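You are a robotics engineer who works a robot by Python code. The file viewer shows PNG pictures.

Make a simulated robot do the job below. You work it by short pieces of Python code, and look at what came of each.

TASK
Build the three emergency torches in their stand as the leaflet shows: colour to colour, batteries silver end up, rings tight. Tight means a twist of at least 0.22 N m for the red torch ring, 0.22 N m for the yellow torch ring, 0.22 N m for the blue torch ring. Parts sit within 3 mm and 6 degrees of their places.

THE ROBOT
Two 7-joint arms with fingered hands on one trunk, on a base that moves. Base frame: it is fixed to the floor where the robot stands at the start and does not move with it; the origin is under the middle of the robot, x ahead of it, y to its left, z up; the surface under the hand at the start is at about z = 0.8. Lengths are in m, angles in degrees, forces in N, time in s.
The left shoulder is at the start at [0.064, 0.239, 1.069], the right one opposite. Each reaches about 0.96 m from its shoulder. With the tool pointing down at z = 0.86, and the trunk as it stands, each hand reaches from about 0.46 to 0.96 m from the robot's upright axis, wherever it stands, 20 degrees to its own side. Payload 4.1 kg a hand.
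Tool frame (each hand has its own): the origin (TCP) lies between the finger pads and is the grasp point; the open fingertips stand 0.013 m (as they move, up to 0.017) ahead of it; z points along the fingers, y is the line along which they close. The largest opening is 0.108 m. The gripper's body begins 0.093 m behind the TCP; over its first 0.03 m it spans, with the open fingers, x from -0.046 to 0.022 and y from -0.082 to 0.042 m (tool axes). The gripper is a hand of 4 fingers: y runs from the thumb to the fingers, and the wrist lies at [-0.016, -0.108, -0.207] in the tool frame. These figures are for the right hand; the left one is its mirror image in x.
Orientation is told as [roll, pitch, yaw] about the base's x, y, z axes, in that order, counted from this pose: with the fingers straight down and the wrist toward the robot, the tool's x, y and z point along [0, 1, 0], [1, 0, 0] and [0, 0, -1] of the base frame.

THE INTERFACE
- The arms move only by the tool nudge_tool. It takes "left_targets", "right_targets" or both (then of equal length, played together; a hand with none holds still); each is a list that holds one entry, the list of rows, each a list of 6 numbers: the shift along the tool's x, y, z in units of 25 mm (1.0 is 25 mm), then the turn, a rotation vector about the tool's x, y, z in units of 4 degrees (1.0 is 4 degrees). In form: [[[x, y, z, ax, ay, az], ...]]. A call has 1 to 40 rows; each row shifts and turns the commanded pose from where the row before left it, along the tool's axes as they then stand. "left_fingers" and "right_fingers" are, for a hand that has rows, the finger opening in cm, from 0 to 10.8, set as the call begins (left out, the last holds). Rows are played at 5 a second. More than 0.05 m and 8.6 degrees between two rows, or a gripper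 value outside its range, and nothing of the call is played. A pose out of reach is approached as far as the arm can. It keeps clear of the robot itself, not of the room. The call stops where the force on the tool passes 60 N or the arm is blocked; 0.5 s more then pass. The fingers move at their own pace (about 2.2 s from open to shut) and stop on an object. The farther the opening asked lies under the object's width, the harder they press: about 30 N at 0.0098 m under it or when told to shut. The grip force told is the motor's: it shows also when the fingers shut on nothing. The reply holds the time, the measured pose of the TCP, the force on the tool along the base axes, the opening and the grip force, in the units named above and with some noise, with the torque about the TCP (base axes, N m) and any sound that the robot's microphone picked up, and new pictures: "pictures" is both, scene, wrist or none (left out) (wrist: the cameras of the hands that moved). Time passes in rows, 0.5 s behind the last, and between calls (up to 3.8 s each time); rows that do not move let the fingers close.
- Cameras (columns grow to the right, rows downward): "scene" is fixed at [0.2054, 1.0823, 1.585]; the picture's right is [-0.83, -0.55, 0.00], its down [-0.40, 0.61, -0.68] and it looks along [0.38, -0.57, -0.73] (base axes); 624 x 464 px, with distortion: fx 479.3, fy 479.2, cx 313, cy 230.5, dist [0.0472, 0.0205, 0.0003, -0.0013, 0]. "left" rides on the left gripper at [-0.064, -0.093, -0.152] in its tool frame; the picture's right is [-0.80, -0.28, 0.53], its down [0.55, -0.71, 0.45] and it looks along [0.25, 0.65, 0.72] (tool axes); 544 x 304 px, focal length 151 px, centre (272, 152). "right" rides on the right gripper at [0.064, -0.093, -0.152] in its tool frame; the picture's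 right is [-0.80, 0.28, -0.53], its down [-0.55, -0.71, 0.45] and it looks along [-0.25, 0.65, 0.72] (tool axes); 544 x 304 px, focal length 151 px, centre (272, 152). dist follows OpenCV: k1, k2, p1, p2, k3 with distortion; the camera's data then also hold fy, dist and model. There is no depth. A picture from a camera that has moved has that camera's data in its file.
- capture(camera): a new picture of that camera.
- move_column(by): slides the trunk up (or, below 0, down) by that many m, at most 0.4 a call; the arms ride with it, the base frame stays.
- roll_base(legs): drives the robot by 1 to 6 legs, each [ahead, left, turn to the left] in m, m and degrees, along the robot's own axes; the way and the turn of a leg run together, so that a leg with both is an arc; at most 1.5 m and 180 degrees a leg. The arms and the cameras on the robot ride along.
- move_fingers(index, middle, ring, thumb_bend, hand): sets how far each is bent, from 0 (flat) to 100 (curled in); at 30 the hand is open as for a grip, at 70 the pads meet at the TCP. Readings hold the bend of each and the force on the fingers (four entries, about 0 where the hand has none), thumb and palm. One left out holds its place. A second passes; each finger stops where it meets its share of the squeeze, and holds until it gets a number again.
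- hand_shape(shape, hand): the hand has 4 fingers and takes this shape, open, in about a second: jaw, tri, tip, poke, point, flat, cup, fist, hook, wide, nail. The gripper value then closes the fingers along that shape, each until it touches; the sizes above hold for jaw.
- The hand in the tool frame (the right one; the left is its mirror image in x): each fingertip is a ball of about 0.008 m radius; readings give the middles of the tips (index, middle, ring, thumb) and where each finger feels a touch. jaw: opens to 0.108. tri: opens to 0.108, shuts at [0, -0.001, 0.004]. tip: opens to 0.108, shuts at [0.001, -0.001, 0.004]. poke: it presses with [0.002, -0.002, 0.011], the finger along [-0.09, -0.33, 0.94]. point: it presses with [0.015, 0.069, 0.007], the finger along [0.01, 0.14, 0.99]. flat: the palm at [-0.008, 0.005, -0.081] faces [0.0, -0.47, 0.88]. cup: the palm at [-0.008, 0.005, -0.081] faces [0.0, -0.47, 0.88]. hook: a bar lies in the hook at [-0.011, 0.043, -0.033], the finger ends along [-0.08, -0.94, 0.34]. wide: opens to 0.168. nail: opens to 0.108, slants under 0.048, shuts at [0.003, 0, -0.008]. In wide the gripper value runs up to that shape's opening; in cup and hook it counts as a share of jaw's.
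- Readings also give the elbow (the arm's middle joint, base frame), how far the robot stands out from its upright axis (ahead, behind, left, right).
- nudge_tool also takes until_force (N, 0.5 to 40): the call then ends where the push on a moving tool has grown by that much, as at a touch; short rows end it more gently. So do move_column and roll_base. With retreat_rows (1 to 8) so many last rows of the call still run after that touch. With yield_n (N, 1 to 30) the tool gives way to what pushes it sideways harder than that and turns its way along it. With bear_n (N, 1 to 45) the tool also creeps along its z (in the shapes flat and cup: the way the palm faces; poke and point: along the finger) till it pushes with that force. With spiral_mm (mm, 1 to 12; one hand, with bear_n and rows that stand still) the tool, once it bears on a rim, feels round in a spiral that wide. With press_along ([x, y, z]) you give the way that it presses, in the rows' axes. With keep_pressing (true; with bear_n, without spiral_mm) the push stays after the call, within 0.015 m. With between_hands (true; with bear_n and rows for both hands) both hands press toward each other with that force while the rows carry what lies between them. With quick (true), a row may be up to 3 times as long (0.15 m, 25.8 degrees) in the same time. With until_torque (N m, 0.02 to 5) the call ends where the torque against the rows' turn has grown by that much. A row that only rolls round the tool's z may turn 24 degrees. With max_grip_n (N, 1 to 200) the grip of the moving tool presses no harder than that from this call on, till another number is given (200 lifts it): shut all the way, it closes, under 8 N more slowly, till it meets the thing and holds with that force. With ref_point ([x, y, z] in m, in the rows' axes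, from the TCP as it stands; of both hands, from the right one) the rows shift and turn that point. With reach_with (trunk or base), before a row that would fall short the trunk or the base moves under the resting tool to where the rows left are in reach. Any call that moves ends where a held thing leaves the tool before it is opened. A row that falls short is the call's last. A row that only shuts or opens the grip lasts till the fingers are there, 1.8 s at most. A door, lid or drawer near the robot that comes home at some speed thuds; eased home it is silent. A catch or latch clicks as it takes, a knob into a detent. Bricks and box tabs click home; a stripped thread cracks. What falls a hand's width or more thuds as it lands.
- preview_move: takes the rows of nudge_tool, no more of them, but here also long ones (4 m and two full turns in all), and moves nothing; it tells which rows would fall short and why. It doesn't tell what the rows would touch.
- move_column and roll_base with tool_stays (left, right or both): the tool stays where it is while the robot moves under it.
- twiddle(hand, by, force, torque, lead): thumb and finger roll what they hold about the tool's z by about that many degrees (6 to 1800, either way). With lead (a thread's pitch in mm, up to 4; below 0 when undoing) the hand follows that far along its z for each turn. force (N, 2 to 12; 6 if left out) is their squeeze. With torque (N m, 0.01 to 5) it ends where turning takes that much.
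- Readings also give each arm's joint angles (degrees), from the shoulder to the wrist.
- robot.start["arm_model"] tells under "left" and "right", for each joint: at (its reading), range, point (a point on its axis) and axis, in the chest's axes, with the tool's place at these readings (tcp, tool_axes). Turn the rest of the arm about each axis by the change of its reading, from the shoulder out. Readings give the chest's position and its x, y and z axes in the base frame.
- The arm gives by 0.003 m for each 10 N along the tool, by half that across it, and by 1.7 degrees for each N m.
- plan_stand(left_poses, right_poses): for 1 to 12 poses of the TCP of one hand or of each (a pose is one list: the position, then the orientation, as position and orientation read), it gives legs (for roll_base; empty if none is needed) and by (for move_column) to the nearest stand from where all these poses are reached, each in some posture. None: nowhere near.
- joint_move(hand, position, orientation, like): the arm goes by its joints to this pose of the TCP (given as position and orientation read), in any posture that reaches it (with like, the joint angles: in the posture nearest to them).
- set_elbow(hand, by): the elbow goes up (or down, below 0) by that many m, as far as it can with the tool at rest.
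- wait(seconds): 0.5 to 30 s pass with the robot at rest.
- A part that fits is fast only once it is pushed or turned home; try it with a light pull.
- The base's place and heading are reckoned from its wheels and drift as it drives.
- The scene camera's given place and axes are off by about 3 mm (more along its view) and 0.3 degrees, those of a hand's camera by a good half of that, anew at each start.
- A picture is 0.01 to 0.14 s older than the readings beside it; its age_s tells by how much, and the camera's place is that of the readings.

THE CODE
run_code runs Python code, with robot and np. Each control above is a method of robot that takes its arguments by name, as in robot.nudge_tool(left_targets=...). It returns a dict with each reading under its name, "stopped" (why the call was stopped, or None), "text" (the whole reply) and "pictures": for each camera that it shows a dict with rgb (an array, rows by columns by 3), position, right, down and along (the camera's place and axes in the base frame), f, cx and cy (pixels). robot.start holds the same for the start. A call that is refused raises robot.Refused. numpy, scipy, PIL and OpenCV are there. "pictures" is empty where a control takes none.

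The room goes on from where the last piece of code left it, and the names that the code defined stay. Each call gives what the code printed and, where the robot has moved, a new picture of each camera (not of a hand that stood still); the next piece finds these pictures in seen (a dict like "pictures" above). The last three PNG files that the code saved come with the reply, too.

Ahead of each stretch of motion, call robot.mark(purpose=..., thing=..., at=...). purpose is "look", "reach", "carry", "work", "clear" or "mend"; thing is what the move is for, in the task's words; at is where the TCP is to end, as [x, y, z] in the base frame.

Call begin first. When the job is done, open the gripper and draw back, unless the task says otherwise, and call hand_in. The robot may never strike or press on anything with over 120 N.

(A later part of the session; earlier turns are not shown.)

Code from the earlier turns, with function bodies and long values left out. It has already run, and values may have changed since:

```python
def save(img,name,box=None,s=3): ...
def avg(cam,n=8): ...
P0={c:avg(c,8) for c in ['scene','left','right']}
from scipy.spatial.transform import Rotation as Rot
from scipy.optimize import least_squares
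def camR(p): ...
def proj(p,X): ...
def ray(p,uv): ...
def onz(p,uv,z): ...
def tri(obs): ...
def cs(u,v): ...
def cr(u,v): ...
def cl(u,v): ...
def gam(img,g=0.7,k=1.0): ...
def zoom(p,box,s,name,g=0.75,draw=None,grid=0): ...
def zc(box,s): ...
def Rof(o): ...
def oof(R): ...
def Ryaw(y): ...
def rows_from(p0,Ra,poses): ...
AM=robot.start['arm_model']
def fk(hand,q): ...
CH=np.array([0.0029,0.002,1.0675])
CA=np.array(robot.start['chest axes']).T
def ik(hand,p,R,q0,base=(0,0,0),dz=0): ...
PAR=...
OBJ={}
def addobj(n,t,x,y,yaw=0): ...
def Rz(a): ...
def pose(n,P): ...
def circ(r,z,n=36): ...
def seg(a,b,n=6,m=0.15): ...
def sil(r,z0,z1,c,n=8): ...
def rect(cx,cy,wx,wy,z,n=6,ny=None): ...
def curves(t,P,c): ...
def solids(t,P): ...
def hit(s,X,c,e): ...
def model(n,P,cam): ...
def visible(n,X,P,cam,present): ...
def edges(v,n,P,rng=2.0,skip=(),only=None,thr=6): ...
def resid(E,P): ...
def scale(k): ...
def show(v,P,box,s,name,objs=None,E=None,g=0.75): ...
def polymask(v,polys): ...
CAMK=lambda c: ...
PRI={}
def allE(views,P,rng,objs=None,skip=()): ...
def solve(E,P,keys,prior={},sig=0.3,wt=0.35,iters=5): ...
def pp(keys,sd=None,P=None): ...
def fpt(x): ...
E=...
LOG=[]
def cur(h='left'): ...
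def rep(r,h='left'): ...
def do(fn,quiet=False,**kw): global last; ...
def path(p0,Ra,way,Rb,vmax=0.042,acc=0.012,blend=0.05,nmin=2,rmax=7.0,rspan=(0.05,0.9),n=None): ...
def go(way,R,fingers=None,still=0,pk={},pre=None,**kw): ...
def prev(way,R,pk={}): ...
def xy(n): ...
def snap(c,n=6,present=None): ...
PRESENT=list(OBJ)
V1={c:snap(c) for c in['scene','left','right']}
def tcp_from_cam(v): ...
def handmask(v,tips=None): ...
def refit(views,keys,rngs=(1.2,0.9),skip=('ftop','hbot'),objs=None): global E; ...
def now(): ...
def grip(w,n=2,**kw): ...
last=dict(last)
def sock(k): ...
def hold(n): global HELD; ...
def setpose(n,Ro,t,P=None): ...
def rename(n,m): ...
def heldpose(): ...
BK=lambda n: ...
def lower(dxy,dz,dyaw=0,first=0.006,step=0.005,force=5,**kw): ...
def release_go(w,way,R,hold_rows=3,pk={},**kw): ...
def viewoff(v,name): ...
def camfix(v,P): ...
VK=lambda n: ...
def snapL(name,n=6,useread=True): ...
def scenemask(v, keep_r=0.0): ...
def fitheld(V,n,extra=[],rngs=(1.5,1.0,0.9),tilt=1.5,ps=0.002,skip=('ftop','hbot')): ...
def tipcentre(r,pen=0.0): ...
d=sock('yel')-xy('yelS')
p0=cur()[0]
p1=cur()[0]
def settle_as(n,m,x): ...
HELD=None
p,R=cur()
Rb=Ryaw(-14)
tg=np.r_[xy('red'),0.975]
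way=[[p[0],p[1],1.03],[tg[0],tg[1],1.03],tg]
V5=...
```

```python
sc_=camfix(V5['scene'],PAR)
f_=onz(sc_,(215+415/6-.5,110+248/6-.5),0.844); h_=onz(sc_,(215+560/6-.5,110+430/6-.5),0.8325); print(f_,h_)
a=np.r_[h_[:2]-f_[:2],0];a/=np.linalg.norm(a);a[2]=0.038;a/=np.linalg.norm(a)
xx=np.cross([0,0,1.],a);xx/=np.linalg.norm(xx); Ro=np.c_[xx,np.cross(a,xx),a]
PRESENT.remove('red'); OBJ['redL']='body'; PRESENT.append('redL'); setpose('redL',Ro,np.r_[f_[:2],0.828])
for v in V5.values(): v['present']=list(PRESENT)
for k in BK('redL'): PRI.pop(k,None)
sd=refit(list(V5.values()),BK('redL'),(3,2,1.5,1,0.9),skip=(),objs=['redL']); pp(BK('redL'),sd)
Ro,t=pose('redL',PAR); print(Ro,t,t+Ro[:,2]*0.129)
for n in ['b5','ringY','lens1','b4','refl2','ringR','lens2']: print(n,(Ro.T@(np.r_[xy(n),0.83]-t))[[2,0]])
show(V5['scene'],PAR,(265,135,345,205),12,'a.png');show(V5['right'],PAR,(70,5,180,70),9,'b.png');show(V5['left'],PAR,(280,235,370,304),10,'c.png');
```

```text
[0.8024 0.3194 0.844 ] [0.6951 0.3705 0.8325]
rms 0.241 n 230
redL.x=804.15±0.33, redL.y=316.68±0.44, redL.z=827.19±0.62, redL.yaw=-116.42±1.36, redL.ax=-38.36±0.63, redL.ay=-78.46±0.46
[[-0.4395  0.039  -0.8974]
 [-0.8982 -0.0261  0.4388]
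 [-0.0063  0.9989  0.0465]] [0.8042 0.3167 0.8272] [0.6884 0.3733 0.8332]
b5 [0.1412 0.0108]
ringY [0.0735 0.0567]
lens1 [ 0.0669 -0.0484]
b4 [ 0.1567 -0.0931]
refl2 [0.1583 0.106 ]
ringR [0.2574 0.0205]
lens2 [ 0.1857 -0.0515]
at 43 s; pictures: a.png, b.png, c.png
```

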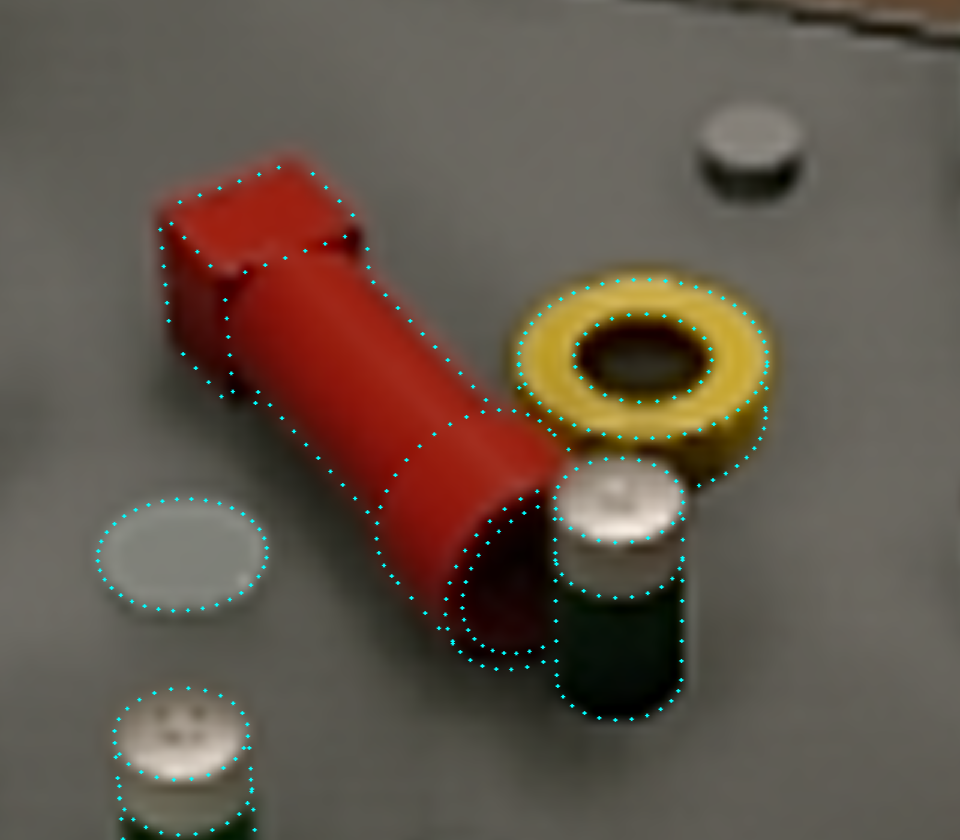

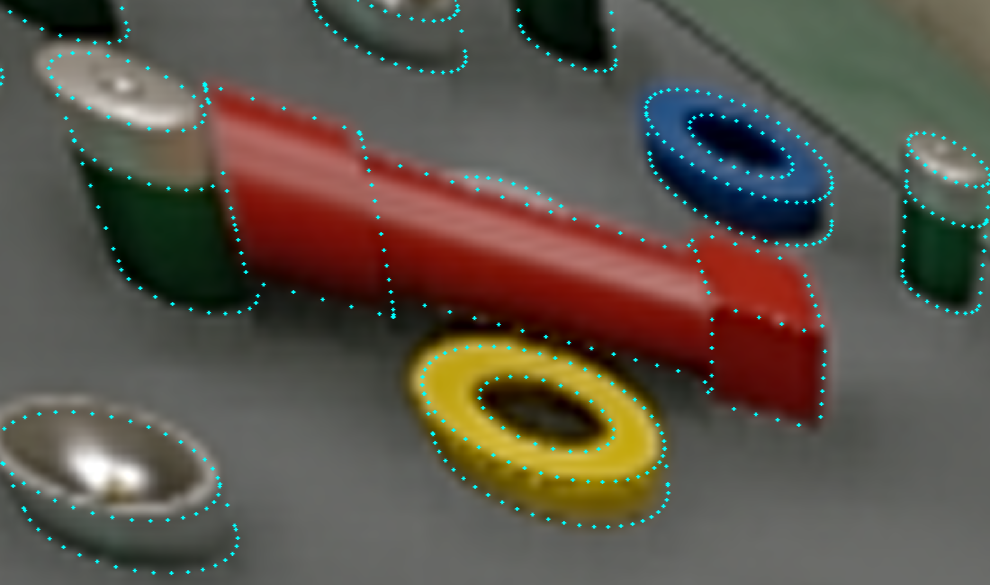

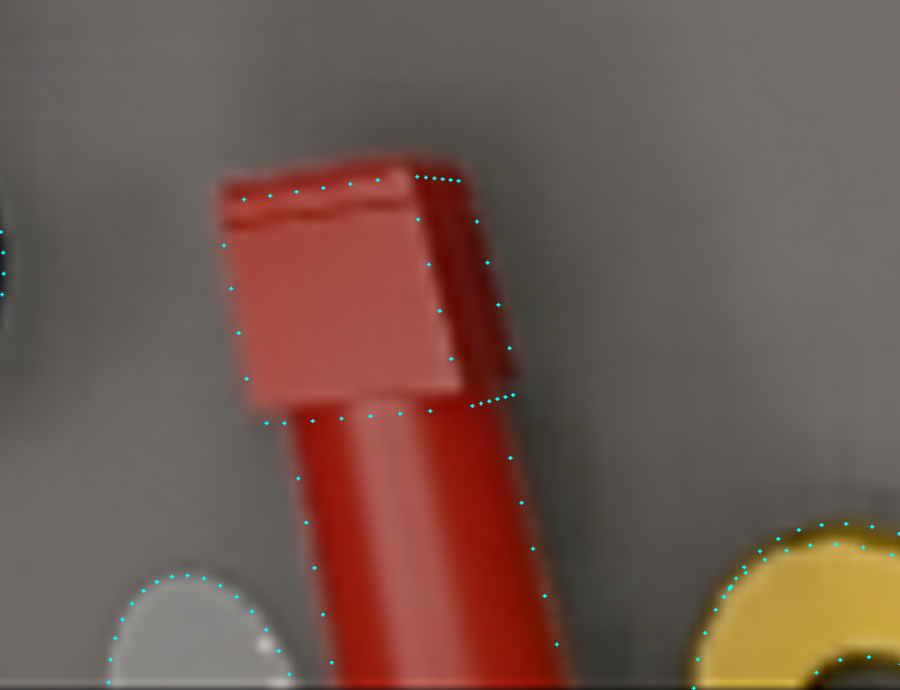

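```python
RoL,tL=pose('redL',PAR); aL=RoL[:,2].copy(); tL=tL-aL*0.0015
lat=np.cross([0,0,1.],aL); lat/=np.linalg.norm(lat); upL=np.cross(aL,lat); print(aL,lat,upL)   # lat = to the right (-y side)
RoL=np.c_[lat,upL,aL]
pg=tL+aL*0.114
def pickR(opt,al):
    al=np.radians(al); z=-np.sin(al)*aL-np.cos(al)*upL; y=-lat if opt==1 else lat; return np.c_[np.cross(y,z),y,z]
qn=np.array(last['left_joint angles'])
def ikpath(poses,q):
    worst=999;err=0;els=[]
    for p,R in poses:
        q,e,mg=ik('left',p,R,q); worst=min(worst,mg); err=max(err,e); els.append(CA@fk('left',q)[2][3]+CH)
    return q,err,worst,np.array(els)
p0,Rn=cur()
for opt in(1,2):
  for al in(0,20,35,50):
    Rg=pickR(opt,al); ps=path(p0,Rn,[pg+[0,0,0.12],pg],Rg,rmax=15,vmax=0.06,acc=0.06)
    q,e,mg,els=ikpath(ps,qn); print('opt',opt,'al',al,'pick',np.round(q),round(e,1),round(mg),'elbow',els[-1])
    if e>3: continue
    for k in range(4):
        Rf=Rz(PAR['syaw']+90*k)@RoL.T@Rg; tg=np.r_[sock('red'),0.814+0.114]
        ps=path(pg,Rg,[pg+[0,0,0.22],tg+[0,0,0.12],tg],Rf,rmax=15,vmax=0.06,acc=0.06)
        q2,e2,mg2,els=ikpath(ps,q); print('     k',k,'z',Rf[:,2].round(2),'y',Rf[:,1].round(2),'turn',round(np.degrees(Rot.from_matrix(Rg.T@Rf).magnitude())),np.round(q2),round(e2,1),round(mg2),'elbow',els[-1],els[:,2].min().round(3))
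```

```text
[-0.8974  0.4388  0.0465] [-0.4393 -0.8984  0.    ] [ 0.0418 -0.0204  0.9989]
opt 1 al 0 pick [ 87.  61. -98.  99.  65. -87. 123.] 0.0 27 elbow [0.3882 0.4708 1.1393]
     k 0 z [ 0.25 -0.97 -0.  ] y [-0.97 -0.25  0.  ] turn 145 [  37.   98.  -60.   55.  164. -115.  144.] 235.0 0 elbow [0.1482 0.6124 1.1244] 1.096
     k 1 z [ 0.97  0.25 -0.  ] y [ 0.25 -0.97  0.  ] turn 151 [   0.  109.  -63.   62. -118.  -85.  144.] 0.0 13 elbow [0.0837 0.6095 1.1679] 1.158
     k 2 z [-0.25  0.97 -0.  ] y [0.97 0.25 0.  ] turn 98 [  8. 104. -52. 113.  -6. -88.  46.] 0.0 5 elbow [0.0986 0.6159 1.1365] 1.137
     k 3 z [-0.97 -0.25 -0.  ] y [-0.25  0.97  0.  ] turn 94 [  68.   54. -140.   21.   90. -115.   30.] 36.3 0 elbow [0.3762 0.4809 1.0111] 1.011
opt 1 al 20 pick [ 65.  68. -74. 110.  44. -86. 132.] 0.0 29 elbow [0.3338 0.5307 1.0609]
     k 0 z [ 0.23 -0.91 -0.34] y [-0.97 -0.25  0.  ] turn 145 [  90.   91. -133.   48.  164. -115.  133.] 180.4 0 elbow [0.2171 0.5848 1.1755] 1.111
     k 1 z [ 0.91  0.23 -0.34] y [ 0.25 -0.97  0.  ] turn 151 [ 10. 117. -80.  84.  56.  73. -37.] 0.0 14 elbow [0.072  0.5936 1.2152] 1.105
     k 2 z [-0.23  0.91 -0.34] y [0.97 0.25 0.  ] turn 98 [ 20. 114. -62. 118.  10. -71.  56.] 0.0 16 elbow [0.0841 0.598  1.2041] 1.113
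     k 3 z [-0.91 -0.23 -0.34] y [-0.25  0.97  0.  ] turn 94 [  71.   59. -121.   22.   82. -114.   42.] 0.0 0 elbow [0.3718 0.493  1.0452] 1.045
opt 1 al 35 pick [ 36.  56. -38. 112.  21. -88. 122.] 0.0 27 elbow [0.2829 0.5235 0.9119]
     k 0 z [ 0.2  -0.79 -0.57] y [-0.97 -0.25  0.  ] turn 145 [  95.   85. -147.   42.  164. -115.  132.] 141.6 0 elbow [0.2543 0.5673 1.1821] 0.982
     k 1 z [ 0.79  0.2  -0.57] y [ 0.25 -0.97  0.  ] turn 151 [ 15. 118. -79.  78.  40.  68. -16.] 0.0 19 elbow [0.07   0.5912 1.2209] 0.972
     k 2 z [-0.2   0.79 -0.57] y [0.97 0.25 0.  ] turn 98 [ 33. 119. -72. 118.  21. -56.  58.] 0.0 22 elbow [0.0613 0.587  1.23  ] 0.986
     k 3 z [-0.79 -0.2  -0.57] y [-0.25  0.97  0.  ] turn 94 [  84.   75. -119.   53.   85. -111.   68.] 0.0 0 elbow [0.3143 0.5411 1.1397] 0.99
opt 1 al 50 pick [ 21.  24.  -5. 112.  -3. -80.  95.] 0.0 26 elbow [0.2452 0.3795 0.7539]
     k 0 z [ 0.16 -0.62 -0.77] y [-0.97 -0.25  0.  ] turn 145 [  92.   62.  147.   35. -147. -115.  111.] 104.0 0 elbow [0.3535 0.5051 1.1549] 0.771
     k 1 z [ 0.62  0.16 -0.77] y [ 0.25 -0.97  0.  ] turn 151 [ -15.   78.   45.   74.  116.  -89. -111.] 0.0 22 elbow [0.0405 0.6177 1.011 ] 0.772
     k 2 z [-0.16  0.62 -0.77] y [0.97 0.25 0.  ] turn 98 [ 43. 123. -78. 115.  35. -43.  52.] 0.0 22 elbow [0.0401 0.5806 1.2397] 0.776
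     k 3 z [-0.62 -0.16 -0.77] y [-0.25  0.97  0.  ] turn 94 [  88.   86. -113.   69.   82. -107.   83.] 0.0 1 elbow [0.2558 0.5693 1.1723] 0.775
opt 2 al 0 pick [  78.   45.  -65.   36.  120. -105. -104.] 0.0 9 elbow [0.4363 0.401  1.0726]
     k 0 z [ 0.25 -0.97 -0.  ] y [ 0.97  0.25 -0.  ] turn 145 [  24.   70.   68.   21.   89. -113.    4.] 30.9 0 elbow [0.1721 0.602  0.9893] 0.989
     k 1 z [ 0.97  0.25 -0.  ] y [-0.25  0.97 -0.  ] turn 151 [   4.  115.  -72.  108.  -29.  -73. -103.] 0.0 0 elbow [0.079  0.5992 1.2007] 1.106
     k 2 z [-0.25  0.97 -0.  ] y [-0.97 -0.25 -0.  ] turn 98 [  89.   70. -143.   80.   85. -115. -114.] 47.2 0 elbow [0.3376 0.5216 1.1454] 1.106
     k 3 z [-0.97 -0.25 -0.  ] y [ 0.25 -0.97 -0.  ] turn 94 [  89.   74. -147.   52.  160. -115.  -82.] 254.2 0 elbow [0.3125 0.5399 1.1523] 1.104
opt 2 al 20 pick [  63.   59.  -48.   66.  118.  -88. -104.] 0.0 26 elbow [0.3663 0.4981 1.04  ]
     k 0 z [ 0.23 -0.91 -0.34] y [ 0.97  0.25 -0.  ] turn 145 [  27.   76.   51.   21.   89. -110.   -8.] 5.0 2 elbow [0.1779 0.6067 1.0253] 1.025
     k 1 z [ 0.91  0.23 -0.34] y [-0.25  0.97 -0.  ] turn 151 [   6.  125.  -72.  113.  -21.  -54. -117.] 0.0 10 elbow [0.0727 0.5705 1.2617] 1.074
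     k 2 z [-0.23  0.91 -0.34] y [-0.97 -0.25 -0.  ] turn 98 [  91.   79. -131.   84.   84. -114. -128.] 10.2 0 elbow [0.2925 0.5492 1.1701] 1.077
     k 3 z [-0.91 -0.23 -0.34] y [ 0.25 -0.97 -0.  ] turn 94 [  91.   75. -147.   45.  162. -115.  -92.] 194.4 0 elbow [0.3103 0.5396 1.1608] 1.074
opt 2 al 35 pick [  49.   61.  -30.   77.  113.  -81. -108.] 0.0 33 elbow [0.3218 0.5273 0.9891]
     k 0 z [ 0.2  -0.79 -0.57] y [ 0.97  0.25 -0.  ] turn 145 [  6.  79.  32.  42. 117. -94.  -7.] 0.0 17 elbow [0.1157 0.617  1.0169] 1.017
     k 1 z [ 0.79  0.2  -0.57] y [-0.25  0.97 -0.  ] turn 151 [  -1.  131.  -64.  114.   -8.  -39. -131.] 17.7 0 elbow [0.0846 0.5447 1.2998] 1.023
     k 2 z [-0.2   0.79 -0.57] y [-0.97 -0.25 -0.  ] turn 98 [  93.   84. -125.   83.   87. -112. -139.] 0.0 0 elbow [0.2675 0.5606 1.182 ] 1.026
     k 3 z [-0.79 -0.2  -0.57] y [ 0.25 -0.97 -0.  ] turn 94 [  92.   76. -146.   38.  164. -115.  -99.] 150.8 0 elbow [0.307  0.5413 1.1632] 1.023
opt 2 al 50 pick [  36.   57.  -13.   84.  109.  -77. -116.] 0.0 37 elbow [0.2849 0.5307 0.9283]
     k 0 z [ 0.16 -0.62 -0.77] y [ 0.97  0.25 -0.  ] turn 145 [ -6.  81.  36.  60. 112. -85.  -6.] 0.0 26 elbow [0.075  0.62   1.0213] 0.955
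     k 1 z [ 0.62  0.16 -0.77] y [-0.25  0.97 -0.  ] turn 151 [ -15.  140.  -53.  112.    9.  -26. -143.] 143.1 0 elbow [0.1302 0.5066 1.3356] 0.961
     k 2 z [-0.16  0.62 -0.77] y [-0.97 -0.25 -0.  ] turn 98 [  93.   87. -119.   79.   93. -111. -152.] 0.0 0 elbow [0.25   0.568  1.1871] 0.964
     k 3 z [-0.62 -0.16 -0.77] y [ 0.25 -0.97 -0.  ] turn 94 [  88.   79. -133.   33.  159. -115. -102.] 109.1 0 elbow [0.2915 0.5527 1.1587] 0.961
at 43 s; pictures: none, as the robot has not moved
```

```python
Rg=pickR(2,40); pg=tL+aL*0.116-Rg@np.array([0,0,0.004]); print(pg,oof(Rg))
p,R=cur(); way=[[0.79,0.31,1.0],pg+[0,0,0.09]]
pk=dict(vmax=0.015,acc=0.005,rmax=6.5,rspan=(0.0,0.95))
Rf=Rz(PAR['syaw'])@RoL.T@Rg; tgf=np.r_[sock('red'),0.93]
full=path(p,R,way,Rg,**pk); n1=len(full)
chk=full[2::3]+[(pg,Rg)]+path(pg,Rg,[pg+[0,0,0.22],tgf+[0.05,0,0.15],tgf],Rf,rmax=12,vmax=0.06,acc=0.06)
pv=robot.preview_move(left_targets=[rows_from(p,R,chk)]); print(n1,len(chk),pv['text'])
if 'every row' in pv['text']:
    robot.mark(purpose='mend',thing='red torch body',at=[float(v) for v in pg])
    go(way,Rg,fingers=6.0,still=2,pk=pk); print(last['left_joint angles'],last['left_elbow'],last['left_fingertips'])
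```

```text
[0.6992 0.368  0.8357] [  37.3346    0.     -116.0563]
24 27 every row is in reach
left fingertips at the last pose, as now bent (base frame): [[0.462, 0.775, 0.934], [0.459, 0.787, 0.921], [0.398, 0.834, 0.948], [0.379, 0.764, 0.925]]
t 49.3 stop: None | p [0.6983, 0.3683, 0.9254] o [37.1, 0.0, -116.0] F [0.0, -0.5, -0.4] T [0.02, -0.01, 0.0] w 0.0592 g 0.1 ff [0.0, 0.0, 0.0, 0.0, 0.0, 0.0]
    {'left_mean force': [0.03, 0.14, -0.04], "left joints allow a turn about the tool's z of": [100.0, -70.0]}
[48.8, 62.1, -16.9, 83.4, 112.0, -86.9, -101.3] [0.3148, 0.5381, 0.9984] [[-0.0092, 0.0376, 0.0053], [0.0087, 0.0383, 0.0046], [0.027, -0.0071, -0.0607], [0.0041, -0.0378, 0.0024]]
at 49 s; pictures: scene, left
```

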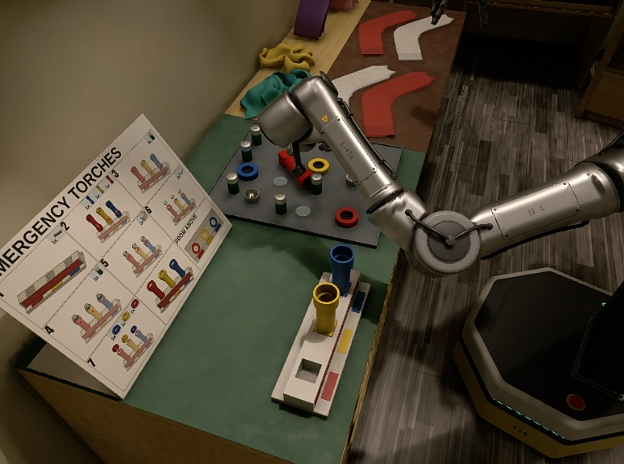

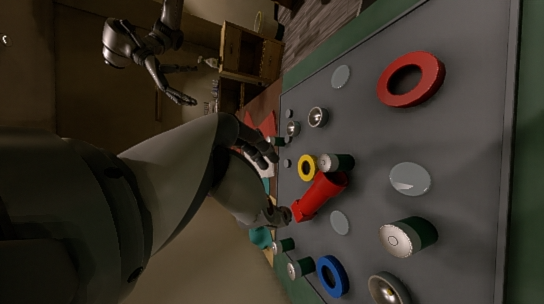

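```python
V6={'left':snapL('v6'),'scene':snap('scene')}; scenemask(V6['scene'])
setpose('redL',RoL,tL)
sd=refit([V6['left']]+list(V5.values()),BK('redL')+VK('v6')+VK('v5'),(1.5,1,0.9),skip=('ftop',)); pp(list(sd),sd)
Ro,t=pose('redL',PAR); print(Ro,t,t+Ro[:,2]*0.129,'old',tL)
def armclear(q,objs=('B','Y')):
    pts=(CA@fk('left',q)[2].T).T+CH; e,w=pts[3],pts[5]
    S_=np.r_[[e+(w-e)*t for t in np.linspace(0,1,30)],[pts[1]+(e-pts[1])*t for t in np.linspace(0,1,15)]]
    out=[]
    for n in objs:
        d=np.maximum(np.linalg.norm(S_[:,:2]-xy(n),axis=1)-0.026,0); out.append(round(float(np.min(np.hypot(d,np.maximum(S_[:,2]-0.948,0)))),3))
    return e.round(3),out
q=np.array(last['left_joint angles']); print(armclear(q))
def ik_near(p,R,q0):
    pc=CA.T@(np.array(p)-CH); Rc=CA.T@R; rg=np.array(AM['left']['range'])
    def f(q):
        a,B,_=fk('left',q); return np.r_[(a-pc)*1000,Rot.from_matrix(B@Rc.T).as_rotvec()*300,(q-q0)*0.02]
    return least_squares(f,np.clip(q0,rg[:,0]+.1,rg[:,1]-.1),bounds=(rg[:,0],rg[:,1])).x
q2=ik_near(pg,Rg,q); print(q2.round(),armclear(q2))
show(V6['left'],PAR,(255,135,385,255),8,'a.png');
```

```text
cam in tool [-0.0646 -0.0938 -0.1503]
rms 0.305 n 3500
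redL.x=804.31±0.32, redL.y=316.48±0.32, redL.z=826.95±0.49, redL.yaw=-116.41±1.09, redL.ax=-38.59±0.35, redL.ay=-78.24±0.34, v6.x=0.97±0.22, v6.y=0.96±0.18, v6.z=0.93±0.21, v6.rx=0.05±0.05, v6.ry=-0.12±0.04, v6.rz=0.10±0.03, v5.x=-0.52±0.31, v5.y=0.91±0.31, v5.z=-0.22±0.27, v5.rx=0.07±0.05, v5.ry=0.07±0.06, v5.rz=0.01±0.04
[[-0.4425  0.0419 -0.8958]
 [-0.8968 -0.0237  0.4418]
 [-0.0027  0.9988  0.0481]] [0.8043 0.3165 0.8269] [0.6887 0.3735 0.8332] old [0.8055 0.316  0.8271]
(array([0.315, 0.536, 1.   ]), [0.105, 0.159])
[  43.   58.  -19.   81.  109.  -83. -109.] (array([0.306, 0.527, 0.956]), [0.062, 0.142])
at 49 s; pictures: a.png
```

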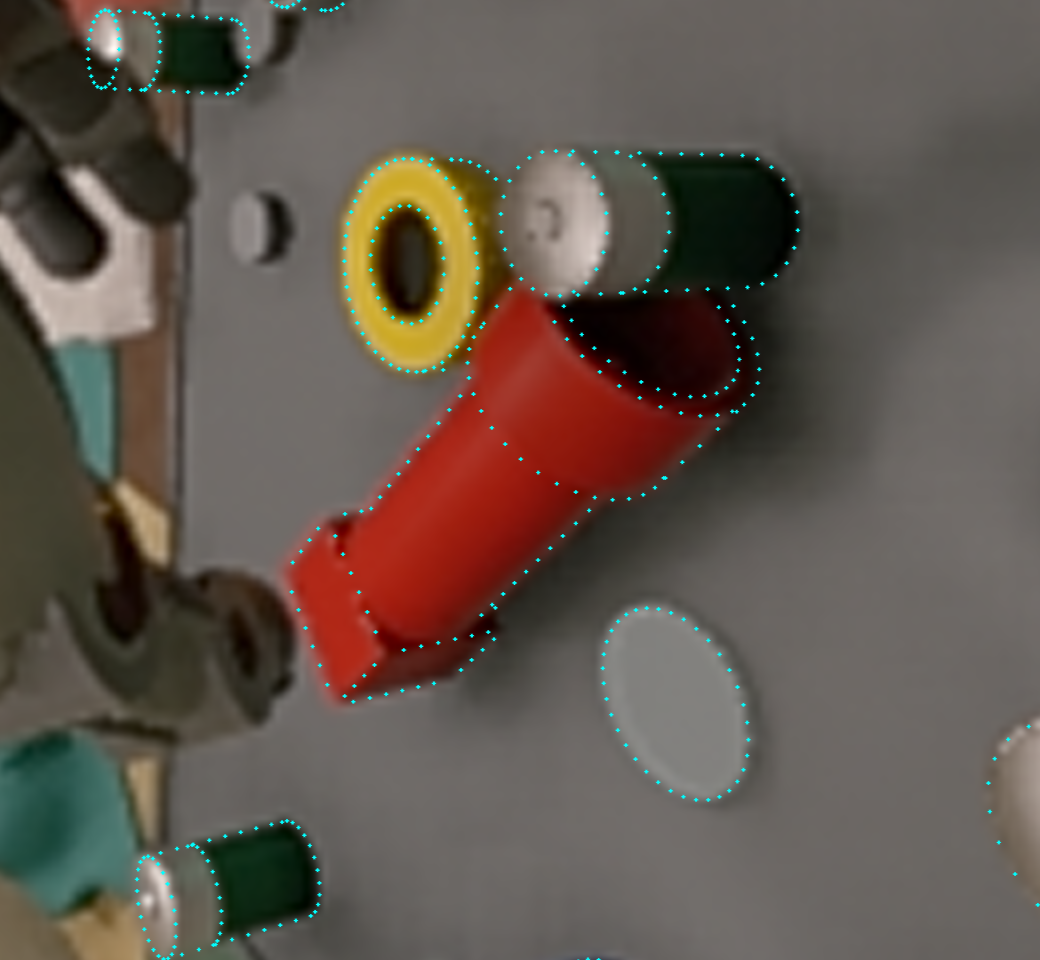

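```python
do('set_elbow',hand='left',by=0.07); q=np.array(last['left_joint angles']); print(last['left_elbow'],q)
RoL,tL=pose('redL',PAR); aL=RoL[:,2]
pg=tL+aL*0.1155-Rg@np.array([0,0,0.004])-np.array([0.0005,0.0005,0.0]); print(pg)
q2=ik_near(pg,Rg,q); e,cl_=armclear(q2); print(e,cl_)
if min(cl_)>0.085:
    go([pg+[0,0,0.045]],Rg,pk=dict(vmax=0.02,acc=0.008))
    go([pg],Rg,pk=dict(vmax=0.005,acc=0.005),until_force=4); print(last['left_elbow'])
```

```text
t 50.5 stop: None | p [0.6978, 0.3683, 0.9253] o [37.2, 0.1, -115.8] F [0.9, 0.2, -0.2] T [0.02, 0.02, 0.0] w 0.0592 g 0.0 ff [0.0, 0.0, 0.1, 0.0, 0.1, 0.1]
[0.3019, 0.5568, 1.0715] [  59.    72.6  -41.4   82.4  127.7  -74.1 -109.1]
[0.6982 0.3681 0.8357]
[0.304 0.55  1.029] [0.083, 0.146]
at 50 s; pictures: scene
```

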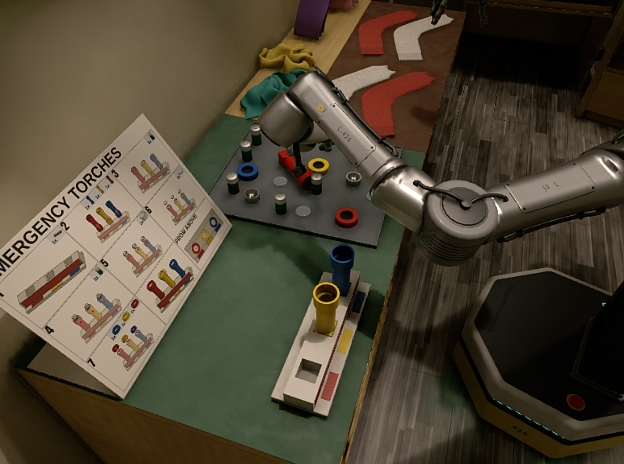

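```python
go([pg+[0,0,0.04]],Rg,pk=dict(vmax=0.02,acc=0.008))
r=go([pg],Rg,pk=dict(vmax=0.005,acc=0.005),until_force=4); print(last['left_elbow'],armclear(np.array(last['left_joint angles'])))
if not r['stopped']:
    grip(0,n=1,max_grip_n=22); print(last['left_fingertips'],last.get('left_touch'))
```

```text
t 51.8 stop: None | p [0.7001, 0.3676, 0.8736] o [37.1, 0.0, -115.8] F [0.7, -0.5, 0.0] T [-0.02, -0.03, -0.04] w 0.0592 g 0.0 ff [0.0, 0.1, 0.1, 0.0, 0.0, 0.0]
    {"left joints allow a turn about the tool's z of": [110.0, -110.0]}
t 53.9 stop: None | p [0.6984, 0.3672, 0.8368] o [37.7, -0.3, -116.4] F [-0.1, 0.0, -0.4] T [0.03, 0.0, 0.0] w 0.0592 g 0.1 ff [0.1, 0.0, 0.0, 0.0, 0.0, 0.1]
    {"left joints allow a turn about the tool's z of": [110.0, -110.0]}
[0.3005, 0.552, 1.0271] (array([0.299, 0.552, 1.026]), [0.082, 0.144])
t 55.4 stop: None | p [0.6984, 0.3673, 0.837] o [37.7, -0.2, -116.4] F [0.7, 0.4, 0.2] T [0.01, 0.03, 0.01] w 0.0353 g 14.9 ff [6.5, 4.5, 0.1, 0.0, 11.9, 0.0]
    {'left_mean force': [-0.13, -0.16, 0.24], 'left_touch': [[-0.0095, 0.0186, 0.0031], [0.0085, 0.0159, 0.0051], None, [0.0007, -0.0225, 0.0035]], "left joints allow a turn about the tool's z of": [110.0, -110.0]}
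[[-0.0102, 0.0226, 0.0036], [0.0091, 0.0216, 0.0041], [0.027, -0.0072, -0.0616], [0.0014, -0.0295, 0.003]] [[-0.0095, 0.0186, 0.0031], [0.0085, 0.0159, 0.0051], None, [0.0007, -0.0225, 0.0035]]
at 55 s; pictures: scene, left
```

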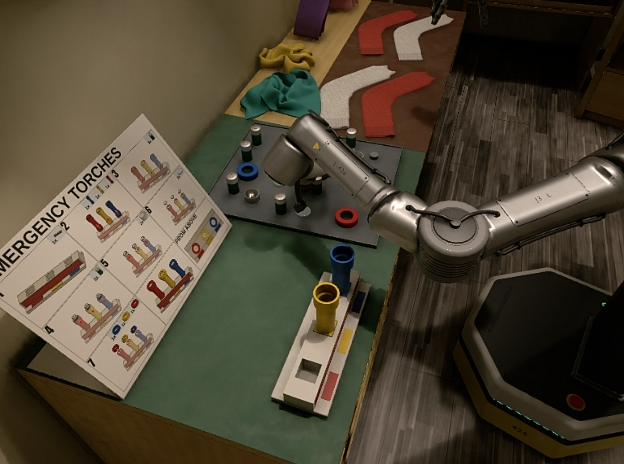

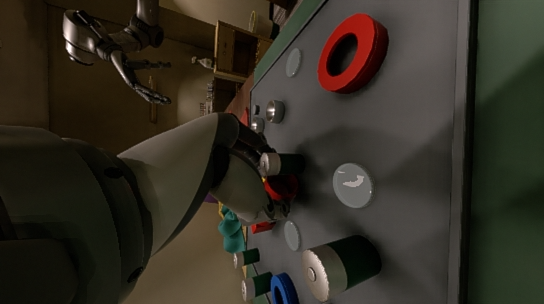

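```python
hold('redL'); keepL={k:PAR[k] for k in BK('redL')}; rename('redL','redS'); HELD=('redS',)+HELD[1:]
p,R=cur(); sh=-np.r_[aL[:2],0]*0.004
go([p+sh+[0,0,0.008],p+sh*2+[0,0,0.11]],R,pk=dict(vmax=0.02,acc=0.004,blend=0.004),still=2); print(last['left_fingertips'],last.get('left_touch'))
heldpose(); V7={'left':snapL('v7'),'scene':snap('scene'),'right':snap('right')}; scenemask(V7['scene'])
show(V7['left'],PAR,(220,120,380,280),6,'a.png');show(V7['right'],PAR,(40,0,220,100),6,'b.png');
```

```text
held redL [ 0.0868 -0.0016  0.0798]
t 58.3 stop: None | p [0.7059, 0.3642, 0.9472] o [37.7, 0.1, -116.3] F [0.1, 0.3, -0.6] T [0.02, 0.04, -0.01] w 0.0308 g 22.1 ff [12.1, 7.0, 0.1, 0.1, 19.4, 0.1]
    {'left_mean force': [-0.05, -0.09, -0.46], 'left_touch': [[-0.0095, 0.0185, 0.0038], [0.0074, 0.0158, 0.0051], None, [0.0015, -0.0224, 0.0035]], "left joints allow a turn about the tool's z of": [100.0, -70.0]}
[[-0.0102, 0.0226, 0.0036], [0.0086, 0.0214, 0.0032], [0.0267, -0.0047, -0.0702], [0.0021, -0.0277, 0.003]] [[-0.0095, 0.0185, 0.0038], [0.0074, 0.0158, 0.0051], None, [0.0015, -0.0224, 0.0035]]
cam in tool [-0.0659 -0.0943 -0.1528]
at 58 s; pictures: scene, left, a.png, b.png
```

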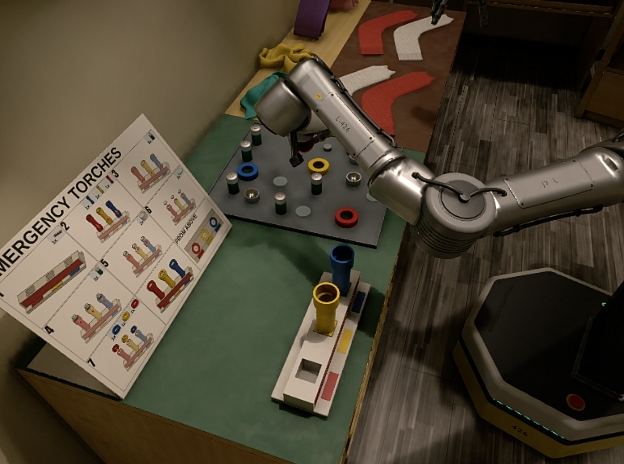

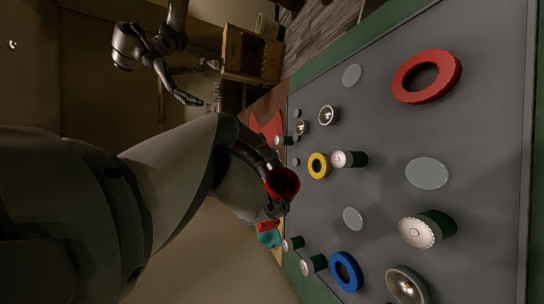

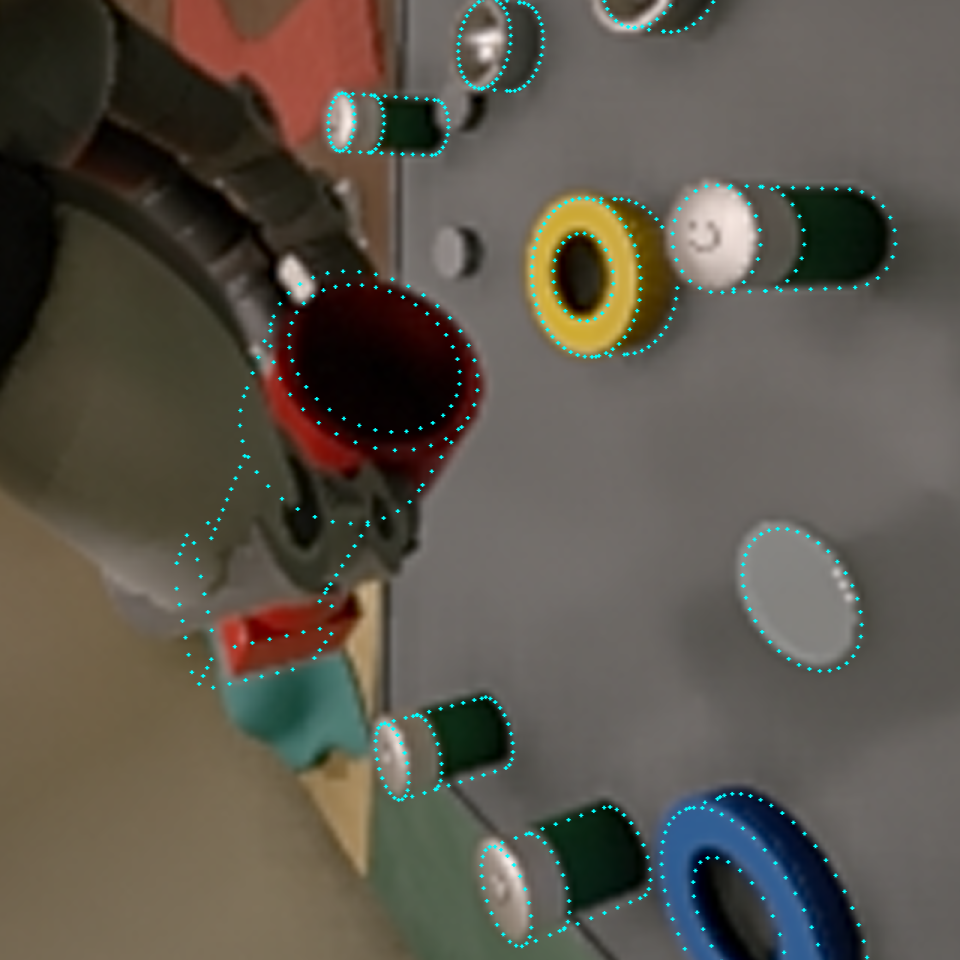

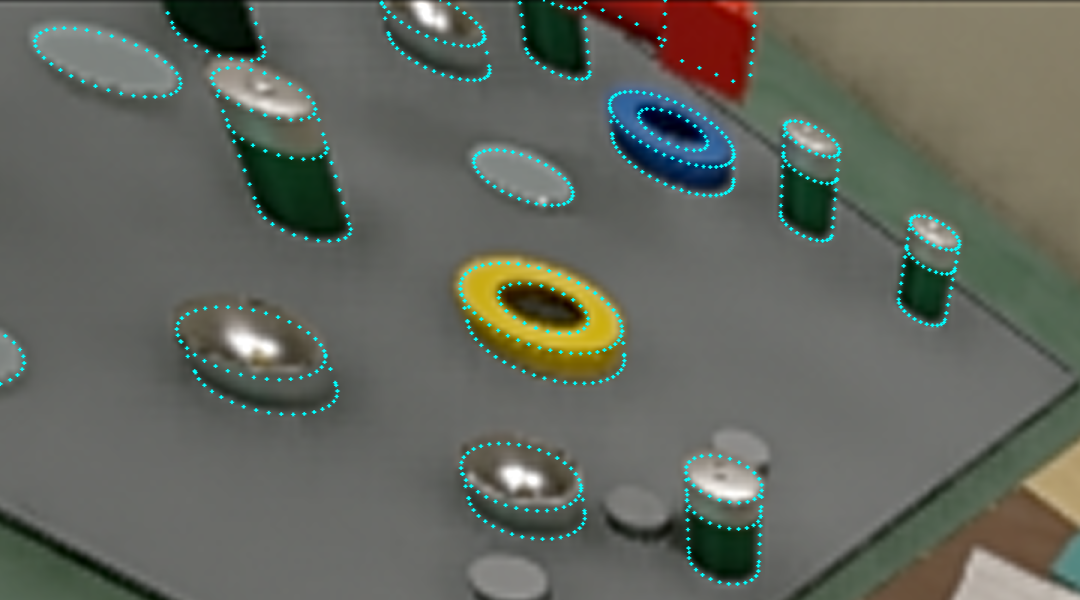

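```python
p,R=cur(); n,A,b=HELD
def turn_held(H,rv,c=(0,0,0.004)):
    D=Rot.from_rotvec(rv,degrees=True).as_matrix(); return (H[0],D@H[1],D@(H[2]-c)+c)
H0=HELD; HELD=turn_held(H0,[0,-4.5,0]); heldpose(); print(pose('redS',PAR)[1])
polymask(V7['left'],[[(0,115),(120,145),(215,108),(240,112),(283,160),(283,166),(268,168),(264,182),(270,196),(284,198),(291,206),(288,217),(258,224),(240,226),(208,196),(190,225),(150,280),(140,304),(0,304)]])
for k in BK('redS'): PRI[k]=(PAR[k],4 if scale(k)==1 else 0.005)
sd=refit([V7['left'],V7['right']],BK('redS')+VK('v7'),(2,1.5,1,0.9),skip=()); pp(list(sd),sd)
Ro,t=pose('redS',PAR); print('axis in tool',R.T@Ro[:,2],'was',H0[1][:,2],'foot',R.T@(t-p),'grip point',R.T@(t+Ro[:,2]*0.1155-p)); print(Rot.from_matrix(R.T@Ro@H0[1].T).as_rotvec(degrees=True))
show(V7['left'],PAR,(240,155,320,245),11,'a.png',E=E);show(V7['right'],PAR,(110,0,190,40),12,'b.png',E=E);show(V7['scene'],PAR,(240,60,330,170),9,'c.png',objs=['redS']);
```

```text
[0.8111 0.314  0.9282]
rms 0.361 n 1711
redS.x=811.98±0.57, redS.y=314.50±0.66, redS.z=929.05±0.76, redS.yaw=-115.65±1.84, redS.ax=-38.13±0.45, redS.ay=-74.66±0.46, v7.x=-0.13±0.21, v7.y=1.67±0.19, v7.z=0.79±0.22, v7.rx=0.12±0.05, v7.ry=-0.02±0.04, v7.rz=0.01±0.03
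axis in tool [-0.7209 -0.0133 -0.6929] was [-0.7609  0.0027 -0.6489] foot [ 0.0816 -0.0024  0.086 ] grip point [-0.0017 -0.004   0.006 ]
[-1.9316 -3.4161 -0.5095]
at 58 s; pictures: a.png, b.png, c.png
```

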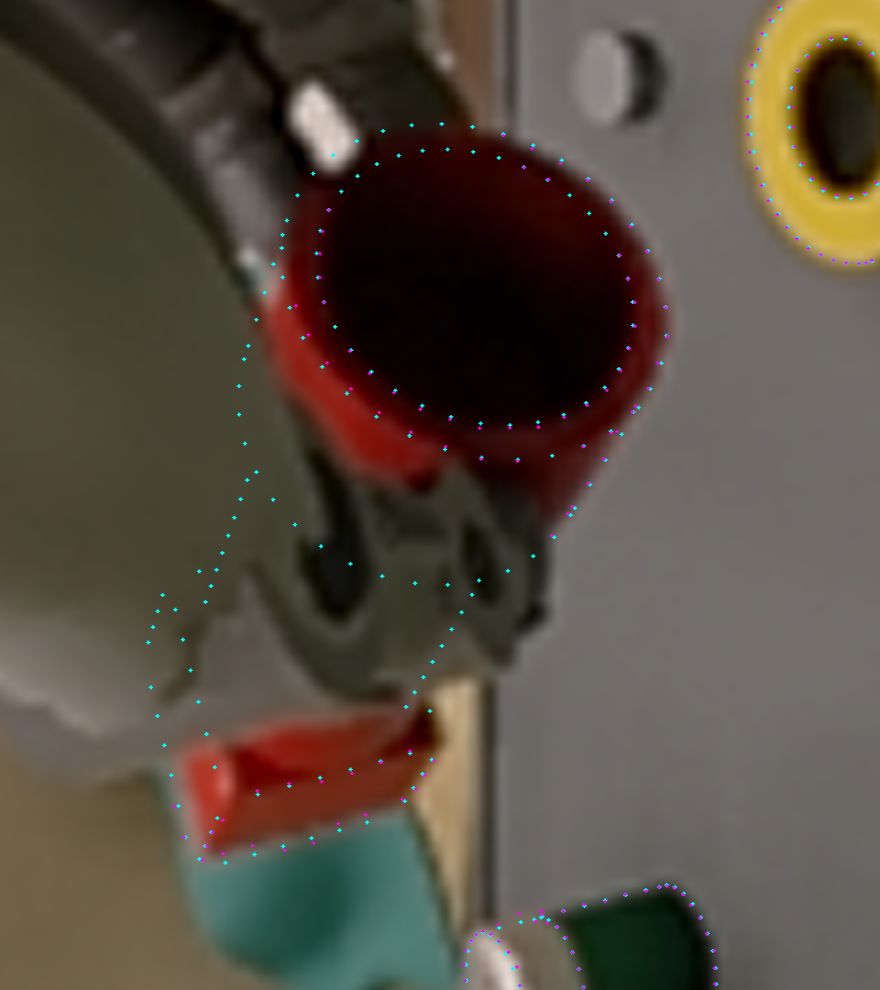

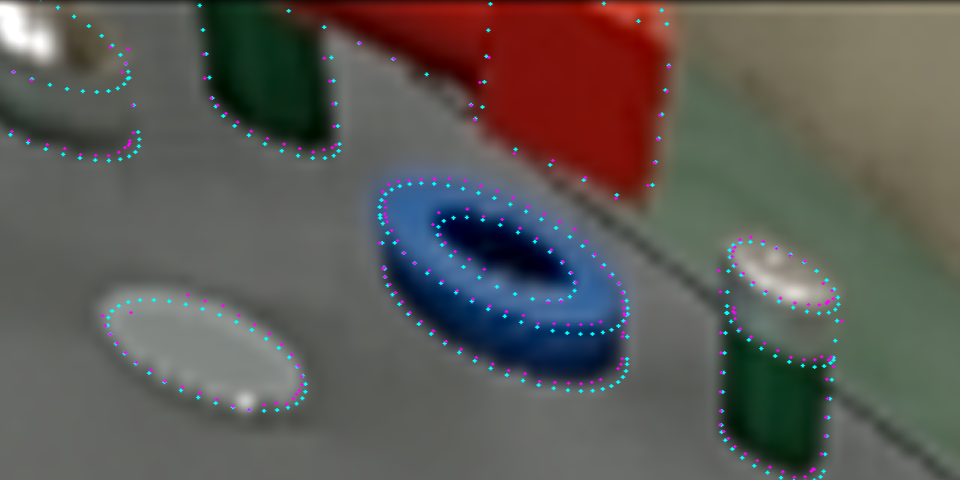

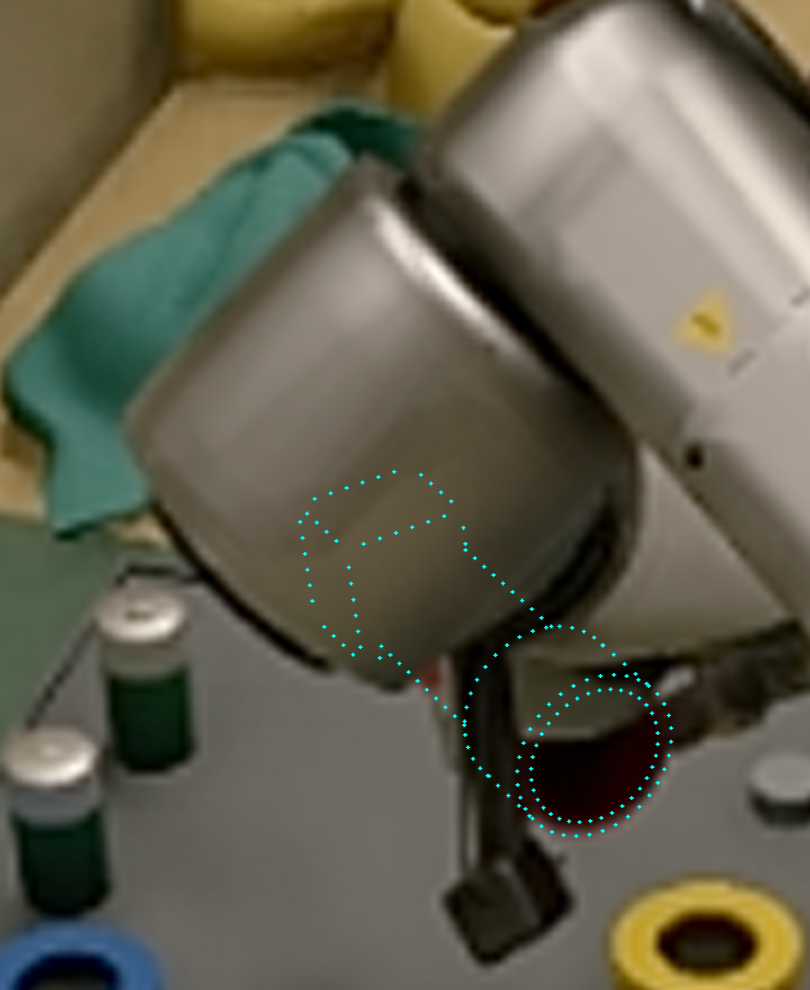

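```python
p,R=cur(); Ro,t=pose('redS',PAR); vo=np.array([PAR['v7.x'],PAR['v7.y'],PAR['v7.z']])*0.5
HELD=('redS',R.T@Ro,R.T@(t-vo-p))
Rf=Rz(PAR['syaw'])@HELD[1].T; tg=np.r_[sock('red'),PAR['zt']+0.015]-Rf@HELD[2]; print(tg,oof(Rf),Rf[:,2])
way=[[0.68,0.40,1.09],[0.56,0.72,1.10],[tg[0],tg[1],1.09],tg]
pk=dict(vmax=0.024,acc=0.005,rmax=6.8,rspan=(0.08,0.8),blend=0.06)
ps=path(p,R,way,Rf,**pk); print(len(ps))
q=np.array(last['left_joint angles'])
for a,B in ps[::3]+[ps[-1]]:
    q=ik_near(a,B,q); print(a.round(3),(a+B@HELD[2]).round(3),q.round(),armclear(q))
prev(way,Rf,pk)
```

```text
[0.4233 0.7816 0.9771] [-46.1373   0.7629  12.7948] [ 0.1507 -0.7051 -0.6929]
41
[0.705 0.365 0.951] [0.811 0.315 0.932] [  62.   71.  -41.   79.  128.  -77. -109.] (array([0.313, 0.547, 1.08 ]), [0.155, 0.193])
[0.699 0.374 0.985] [0.805 0.323 0.967] [  65.   73.  -40.   78.  129.  -80. -107.] (array([0.309, 0.549, 1.095]), [0.176, 0.207])
[0.689 0.388 1.04 ] [0.798 0.345 1.017] [ 69.  75. -40.  76. 132. -83. -99.] (array([0.304, 0.552, 1.119]), [0.206, 0.23])
[0.673 0.421 1.083] [0.784 0.394 1.049] [ 71.  79. -39.  71. 136. -85. -88.] (array([0.288, 0.558, 1.139]), [0.23, 0.247])
[0.653 0.473 1.092] [0.76  0.464 1.042] [ 70.  83. -40.  67. 140. -85. -78.] (array([0.264, 0.571, 1.146]), [0.241, 0.249])
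[0.632 0.527 1.094] [0.729 0.533 1.025] [ 68.  87. -41.  61. 144. -84. -67.] (array([0.241, 0.581, 1.151]), [0.249, 0.247])
[0.612 0.581 1.096] [0.691 0.597 1.008] [ 67.  90. -43.  55. 145. -84. -54.] (array([0.224, 0.587, 1.156]), [0.26, 0.249])
[0.592 0.634 1.097] [0.648 0.653 0.994] [ 68.  91. -45.  47. 144. -86. -40.] (array([0.217, 0.588, 1.161]), [0.273, 0.255])
[0.57  0.687 1.099] [0.603 0.701 0.985] [ 72.  90. -47.  34. 139. -90. -29.] (array([0.227, 0.583, 1.167]), [0.284, 0.262])
[0.532 0.73  1.098] [0.545 0.734 0.98 ] [ 74.  91. -49.  27. 135. -94. -19.] (array([0.221, 0.584, 1.173]), [0.3, 0.276])
[0.481 0.756 1.094] [0.481 0.751 0.975] [ 66.  98. -52.  33. 142. -92. -10.] (array([0.173, 0.597, 1.177]), [0.335, 0.304])
[0.434 0.777 1.072] [0.432 0.77  0.953] [ 59. 102. -54.  31. 150. -93. -15.] (array([0.15 , 0.602, 1.175]), [0.352, 0.317])
[0.423 0.782 1.017] [0.421 0.775 0.898] [ 48. 102. -58.  33. 162. -89. -22.] (array([0.14 , 0.607, 1.161]), [0.343, 0.298])
[0.423 0.782 0.981] [0.421 0.775 0.862] [ 35. 101. -48.  35. 164. -86. -24.] (array([0.135, 0.611, 1.146]), [0.331, 0.281])
[0.423 0.782 0.977] [0.421 0.775 0.858] [ 33. 101. -47.  35. 164. -86. -24.] (array([0.135, 0.611, 1.144]), [0.33, 0.279])
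Traceback (most recent call last):
  File "code37", line 11, in <module>
    prev(way,Rf,pk)
    ~~~~^^^^^^^^^^^
  File "code12", line 34, in prev
    p,Ra=cur(); r=robot.preview_move(left_targets=[rows_from(p,Ra,path(p,Ra,way,R,**pk))]); print(r['text'].split('\n')[0] if 'every row' in r['text'] else r['text']); return 'every row' in r['text']
                  ~~~~~~~~~~~~~~~~~~^^^^^^^^^^^^^^^^^^^^^^^^^^^^^^^^^^^^^^^^^^^^^^^^^^^^^^
Refused: the rows must be a list of 1 to 40 entries
at 58 s; pictures: none, as the robot has not moved
```

```python
way=[[0.68,0.40,1.08],[0.54,0.68,1.09],[tg[0],tg[1],1.08],tg]
pk=dict(vmax=0.026,acc=0.006,rmax=7.2,rspan=(0.08,0.82),blend=0.06)
print(len(path(p,R,way,Rf,**pk)))
if prev(way,Rf,pk):
    robot.mark(purpose='mend',thing='red torch body',at=[float(tg[0]),float(tg[1]),0.933])
    go(way,Rf,still=2,pk=pk); print(last['left_joint angles'],last['left_elbow'],last.get('left_touch'))
    heldpose(); V8={'left':snapL('v8'),'scene':snap('scene')}; V8['left']['mask']=V7['left']['mask']
    show(V8['left'],PAR,(220,130,380,290),6,'a.png');show(V8['scene'],PAR,(260,260,380,430),6,'b.png');
```

```text
37
every row is in reach
t 67.3 stop: None | p [0.4239, 0.7805, 0.9765] o [-45.9, 0.7, 12.4] F [0.6, -0.3, 0.2] T [0.02, -0.03, 0.02] w 0.0313 g 22.1 ff [13.2, 6.7, 0.0, 0.0, 19.3, 0.0]
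    {'left_mean force': [0.21, -0.14, -0.74], 'left_touch': [[-0.0079, 0.0181, 0.0029], [0.009, 0.0155, 0.0058], None, [0.0007, -0.0228, 0.0047]], "left joints allow a turn about the tool's z of": [10.0, -100.0]}
[31.7, 102.3, -46.6, 37.1, 165.8, -85.1, -25.0] [0.1279, 0.6099, 1.152] [[-0.0079, 0.0181, 0.0029], [0.009, 0.0155, 0.0058], None, [0.0007, -0.0228, 0.0047]]
cam in tool [-0.064  -0.0929 -0.1534]
at 67 s; pictures: scene, left, a.png, b.png
```

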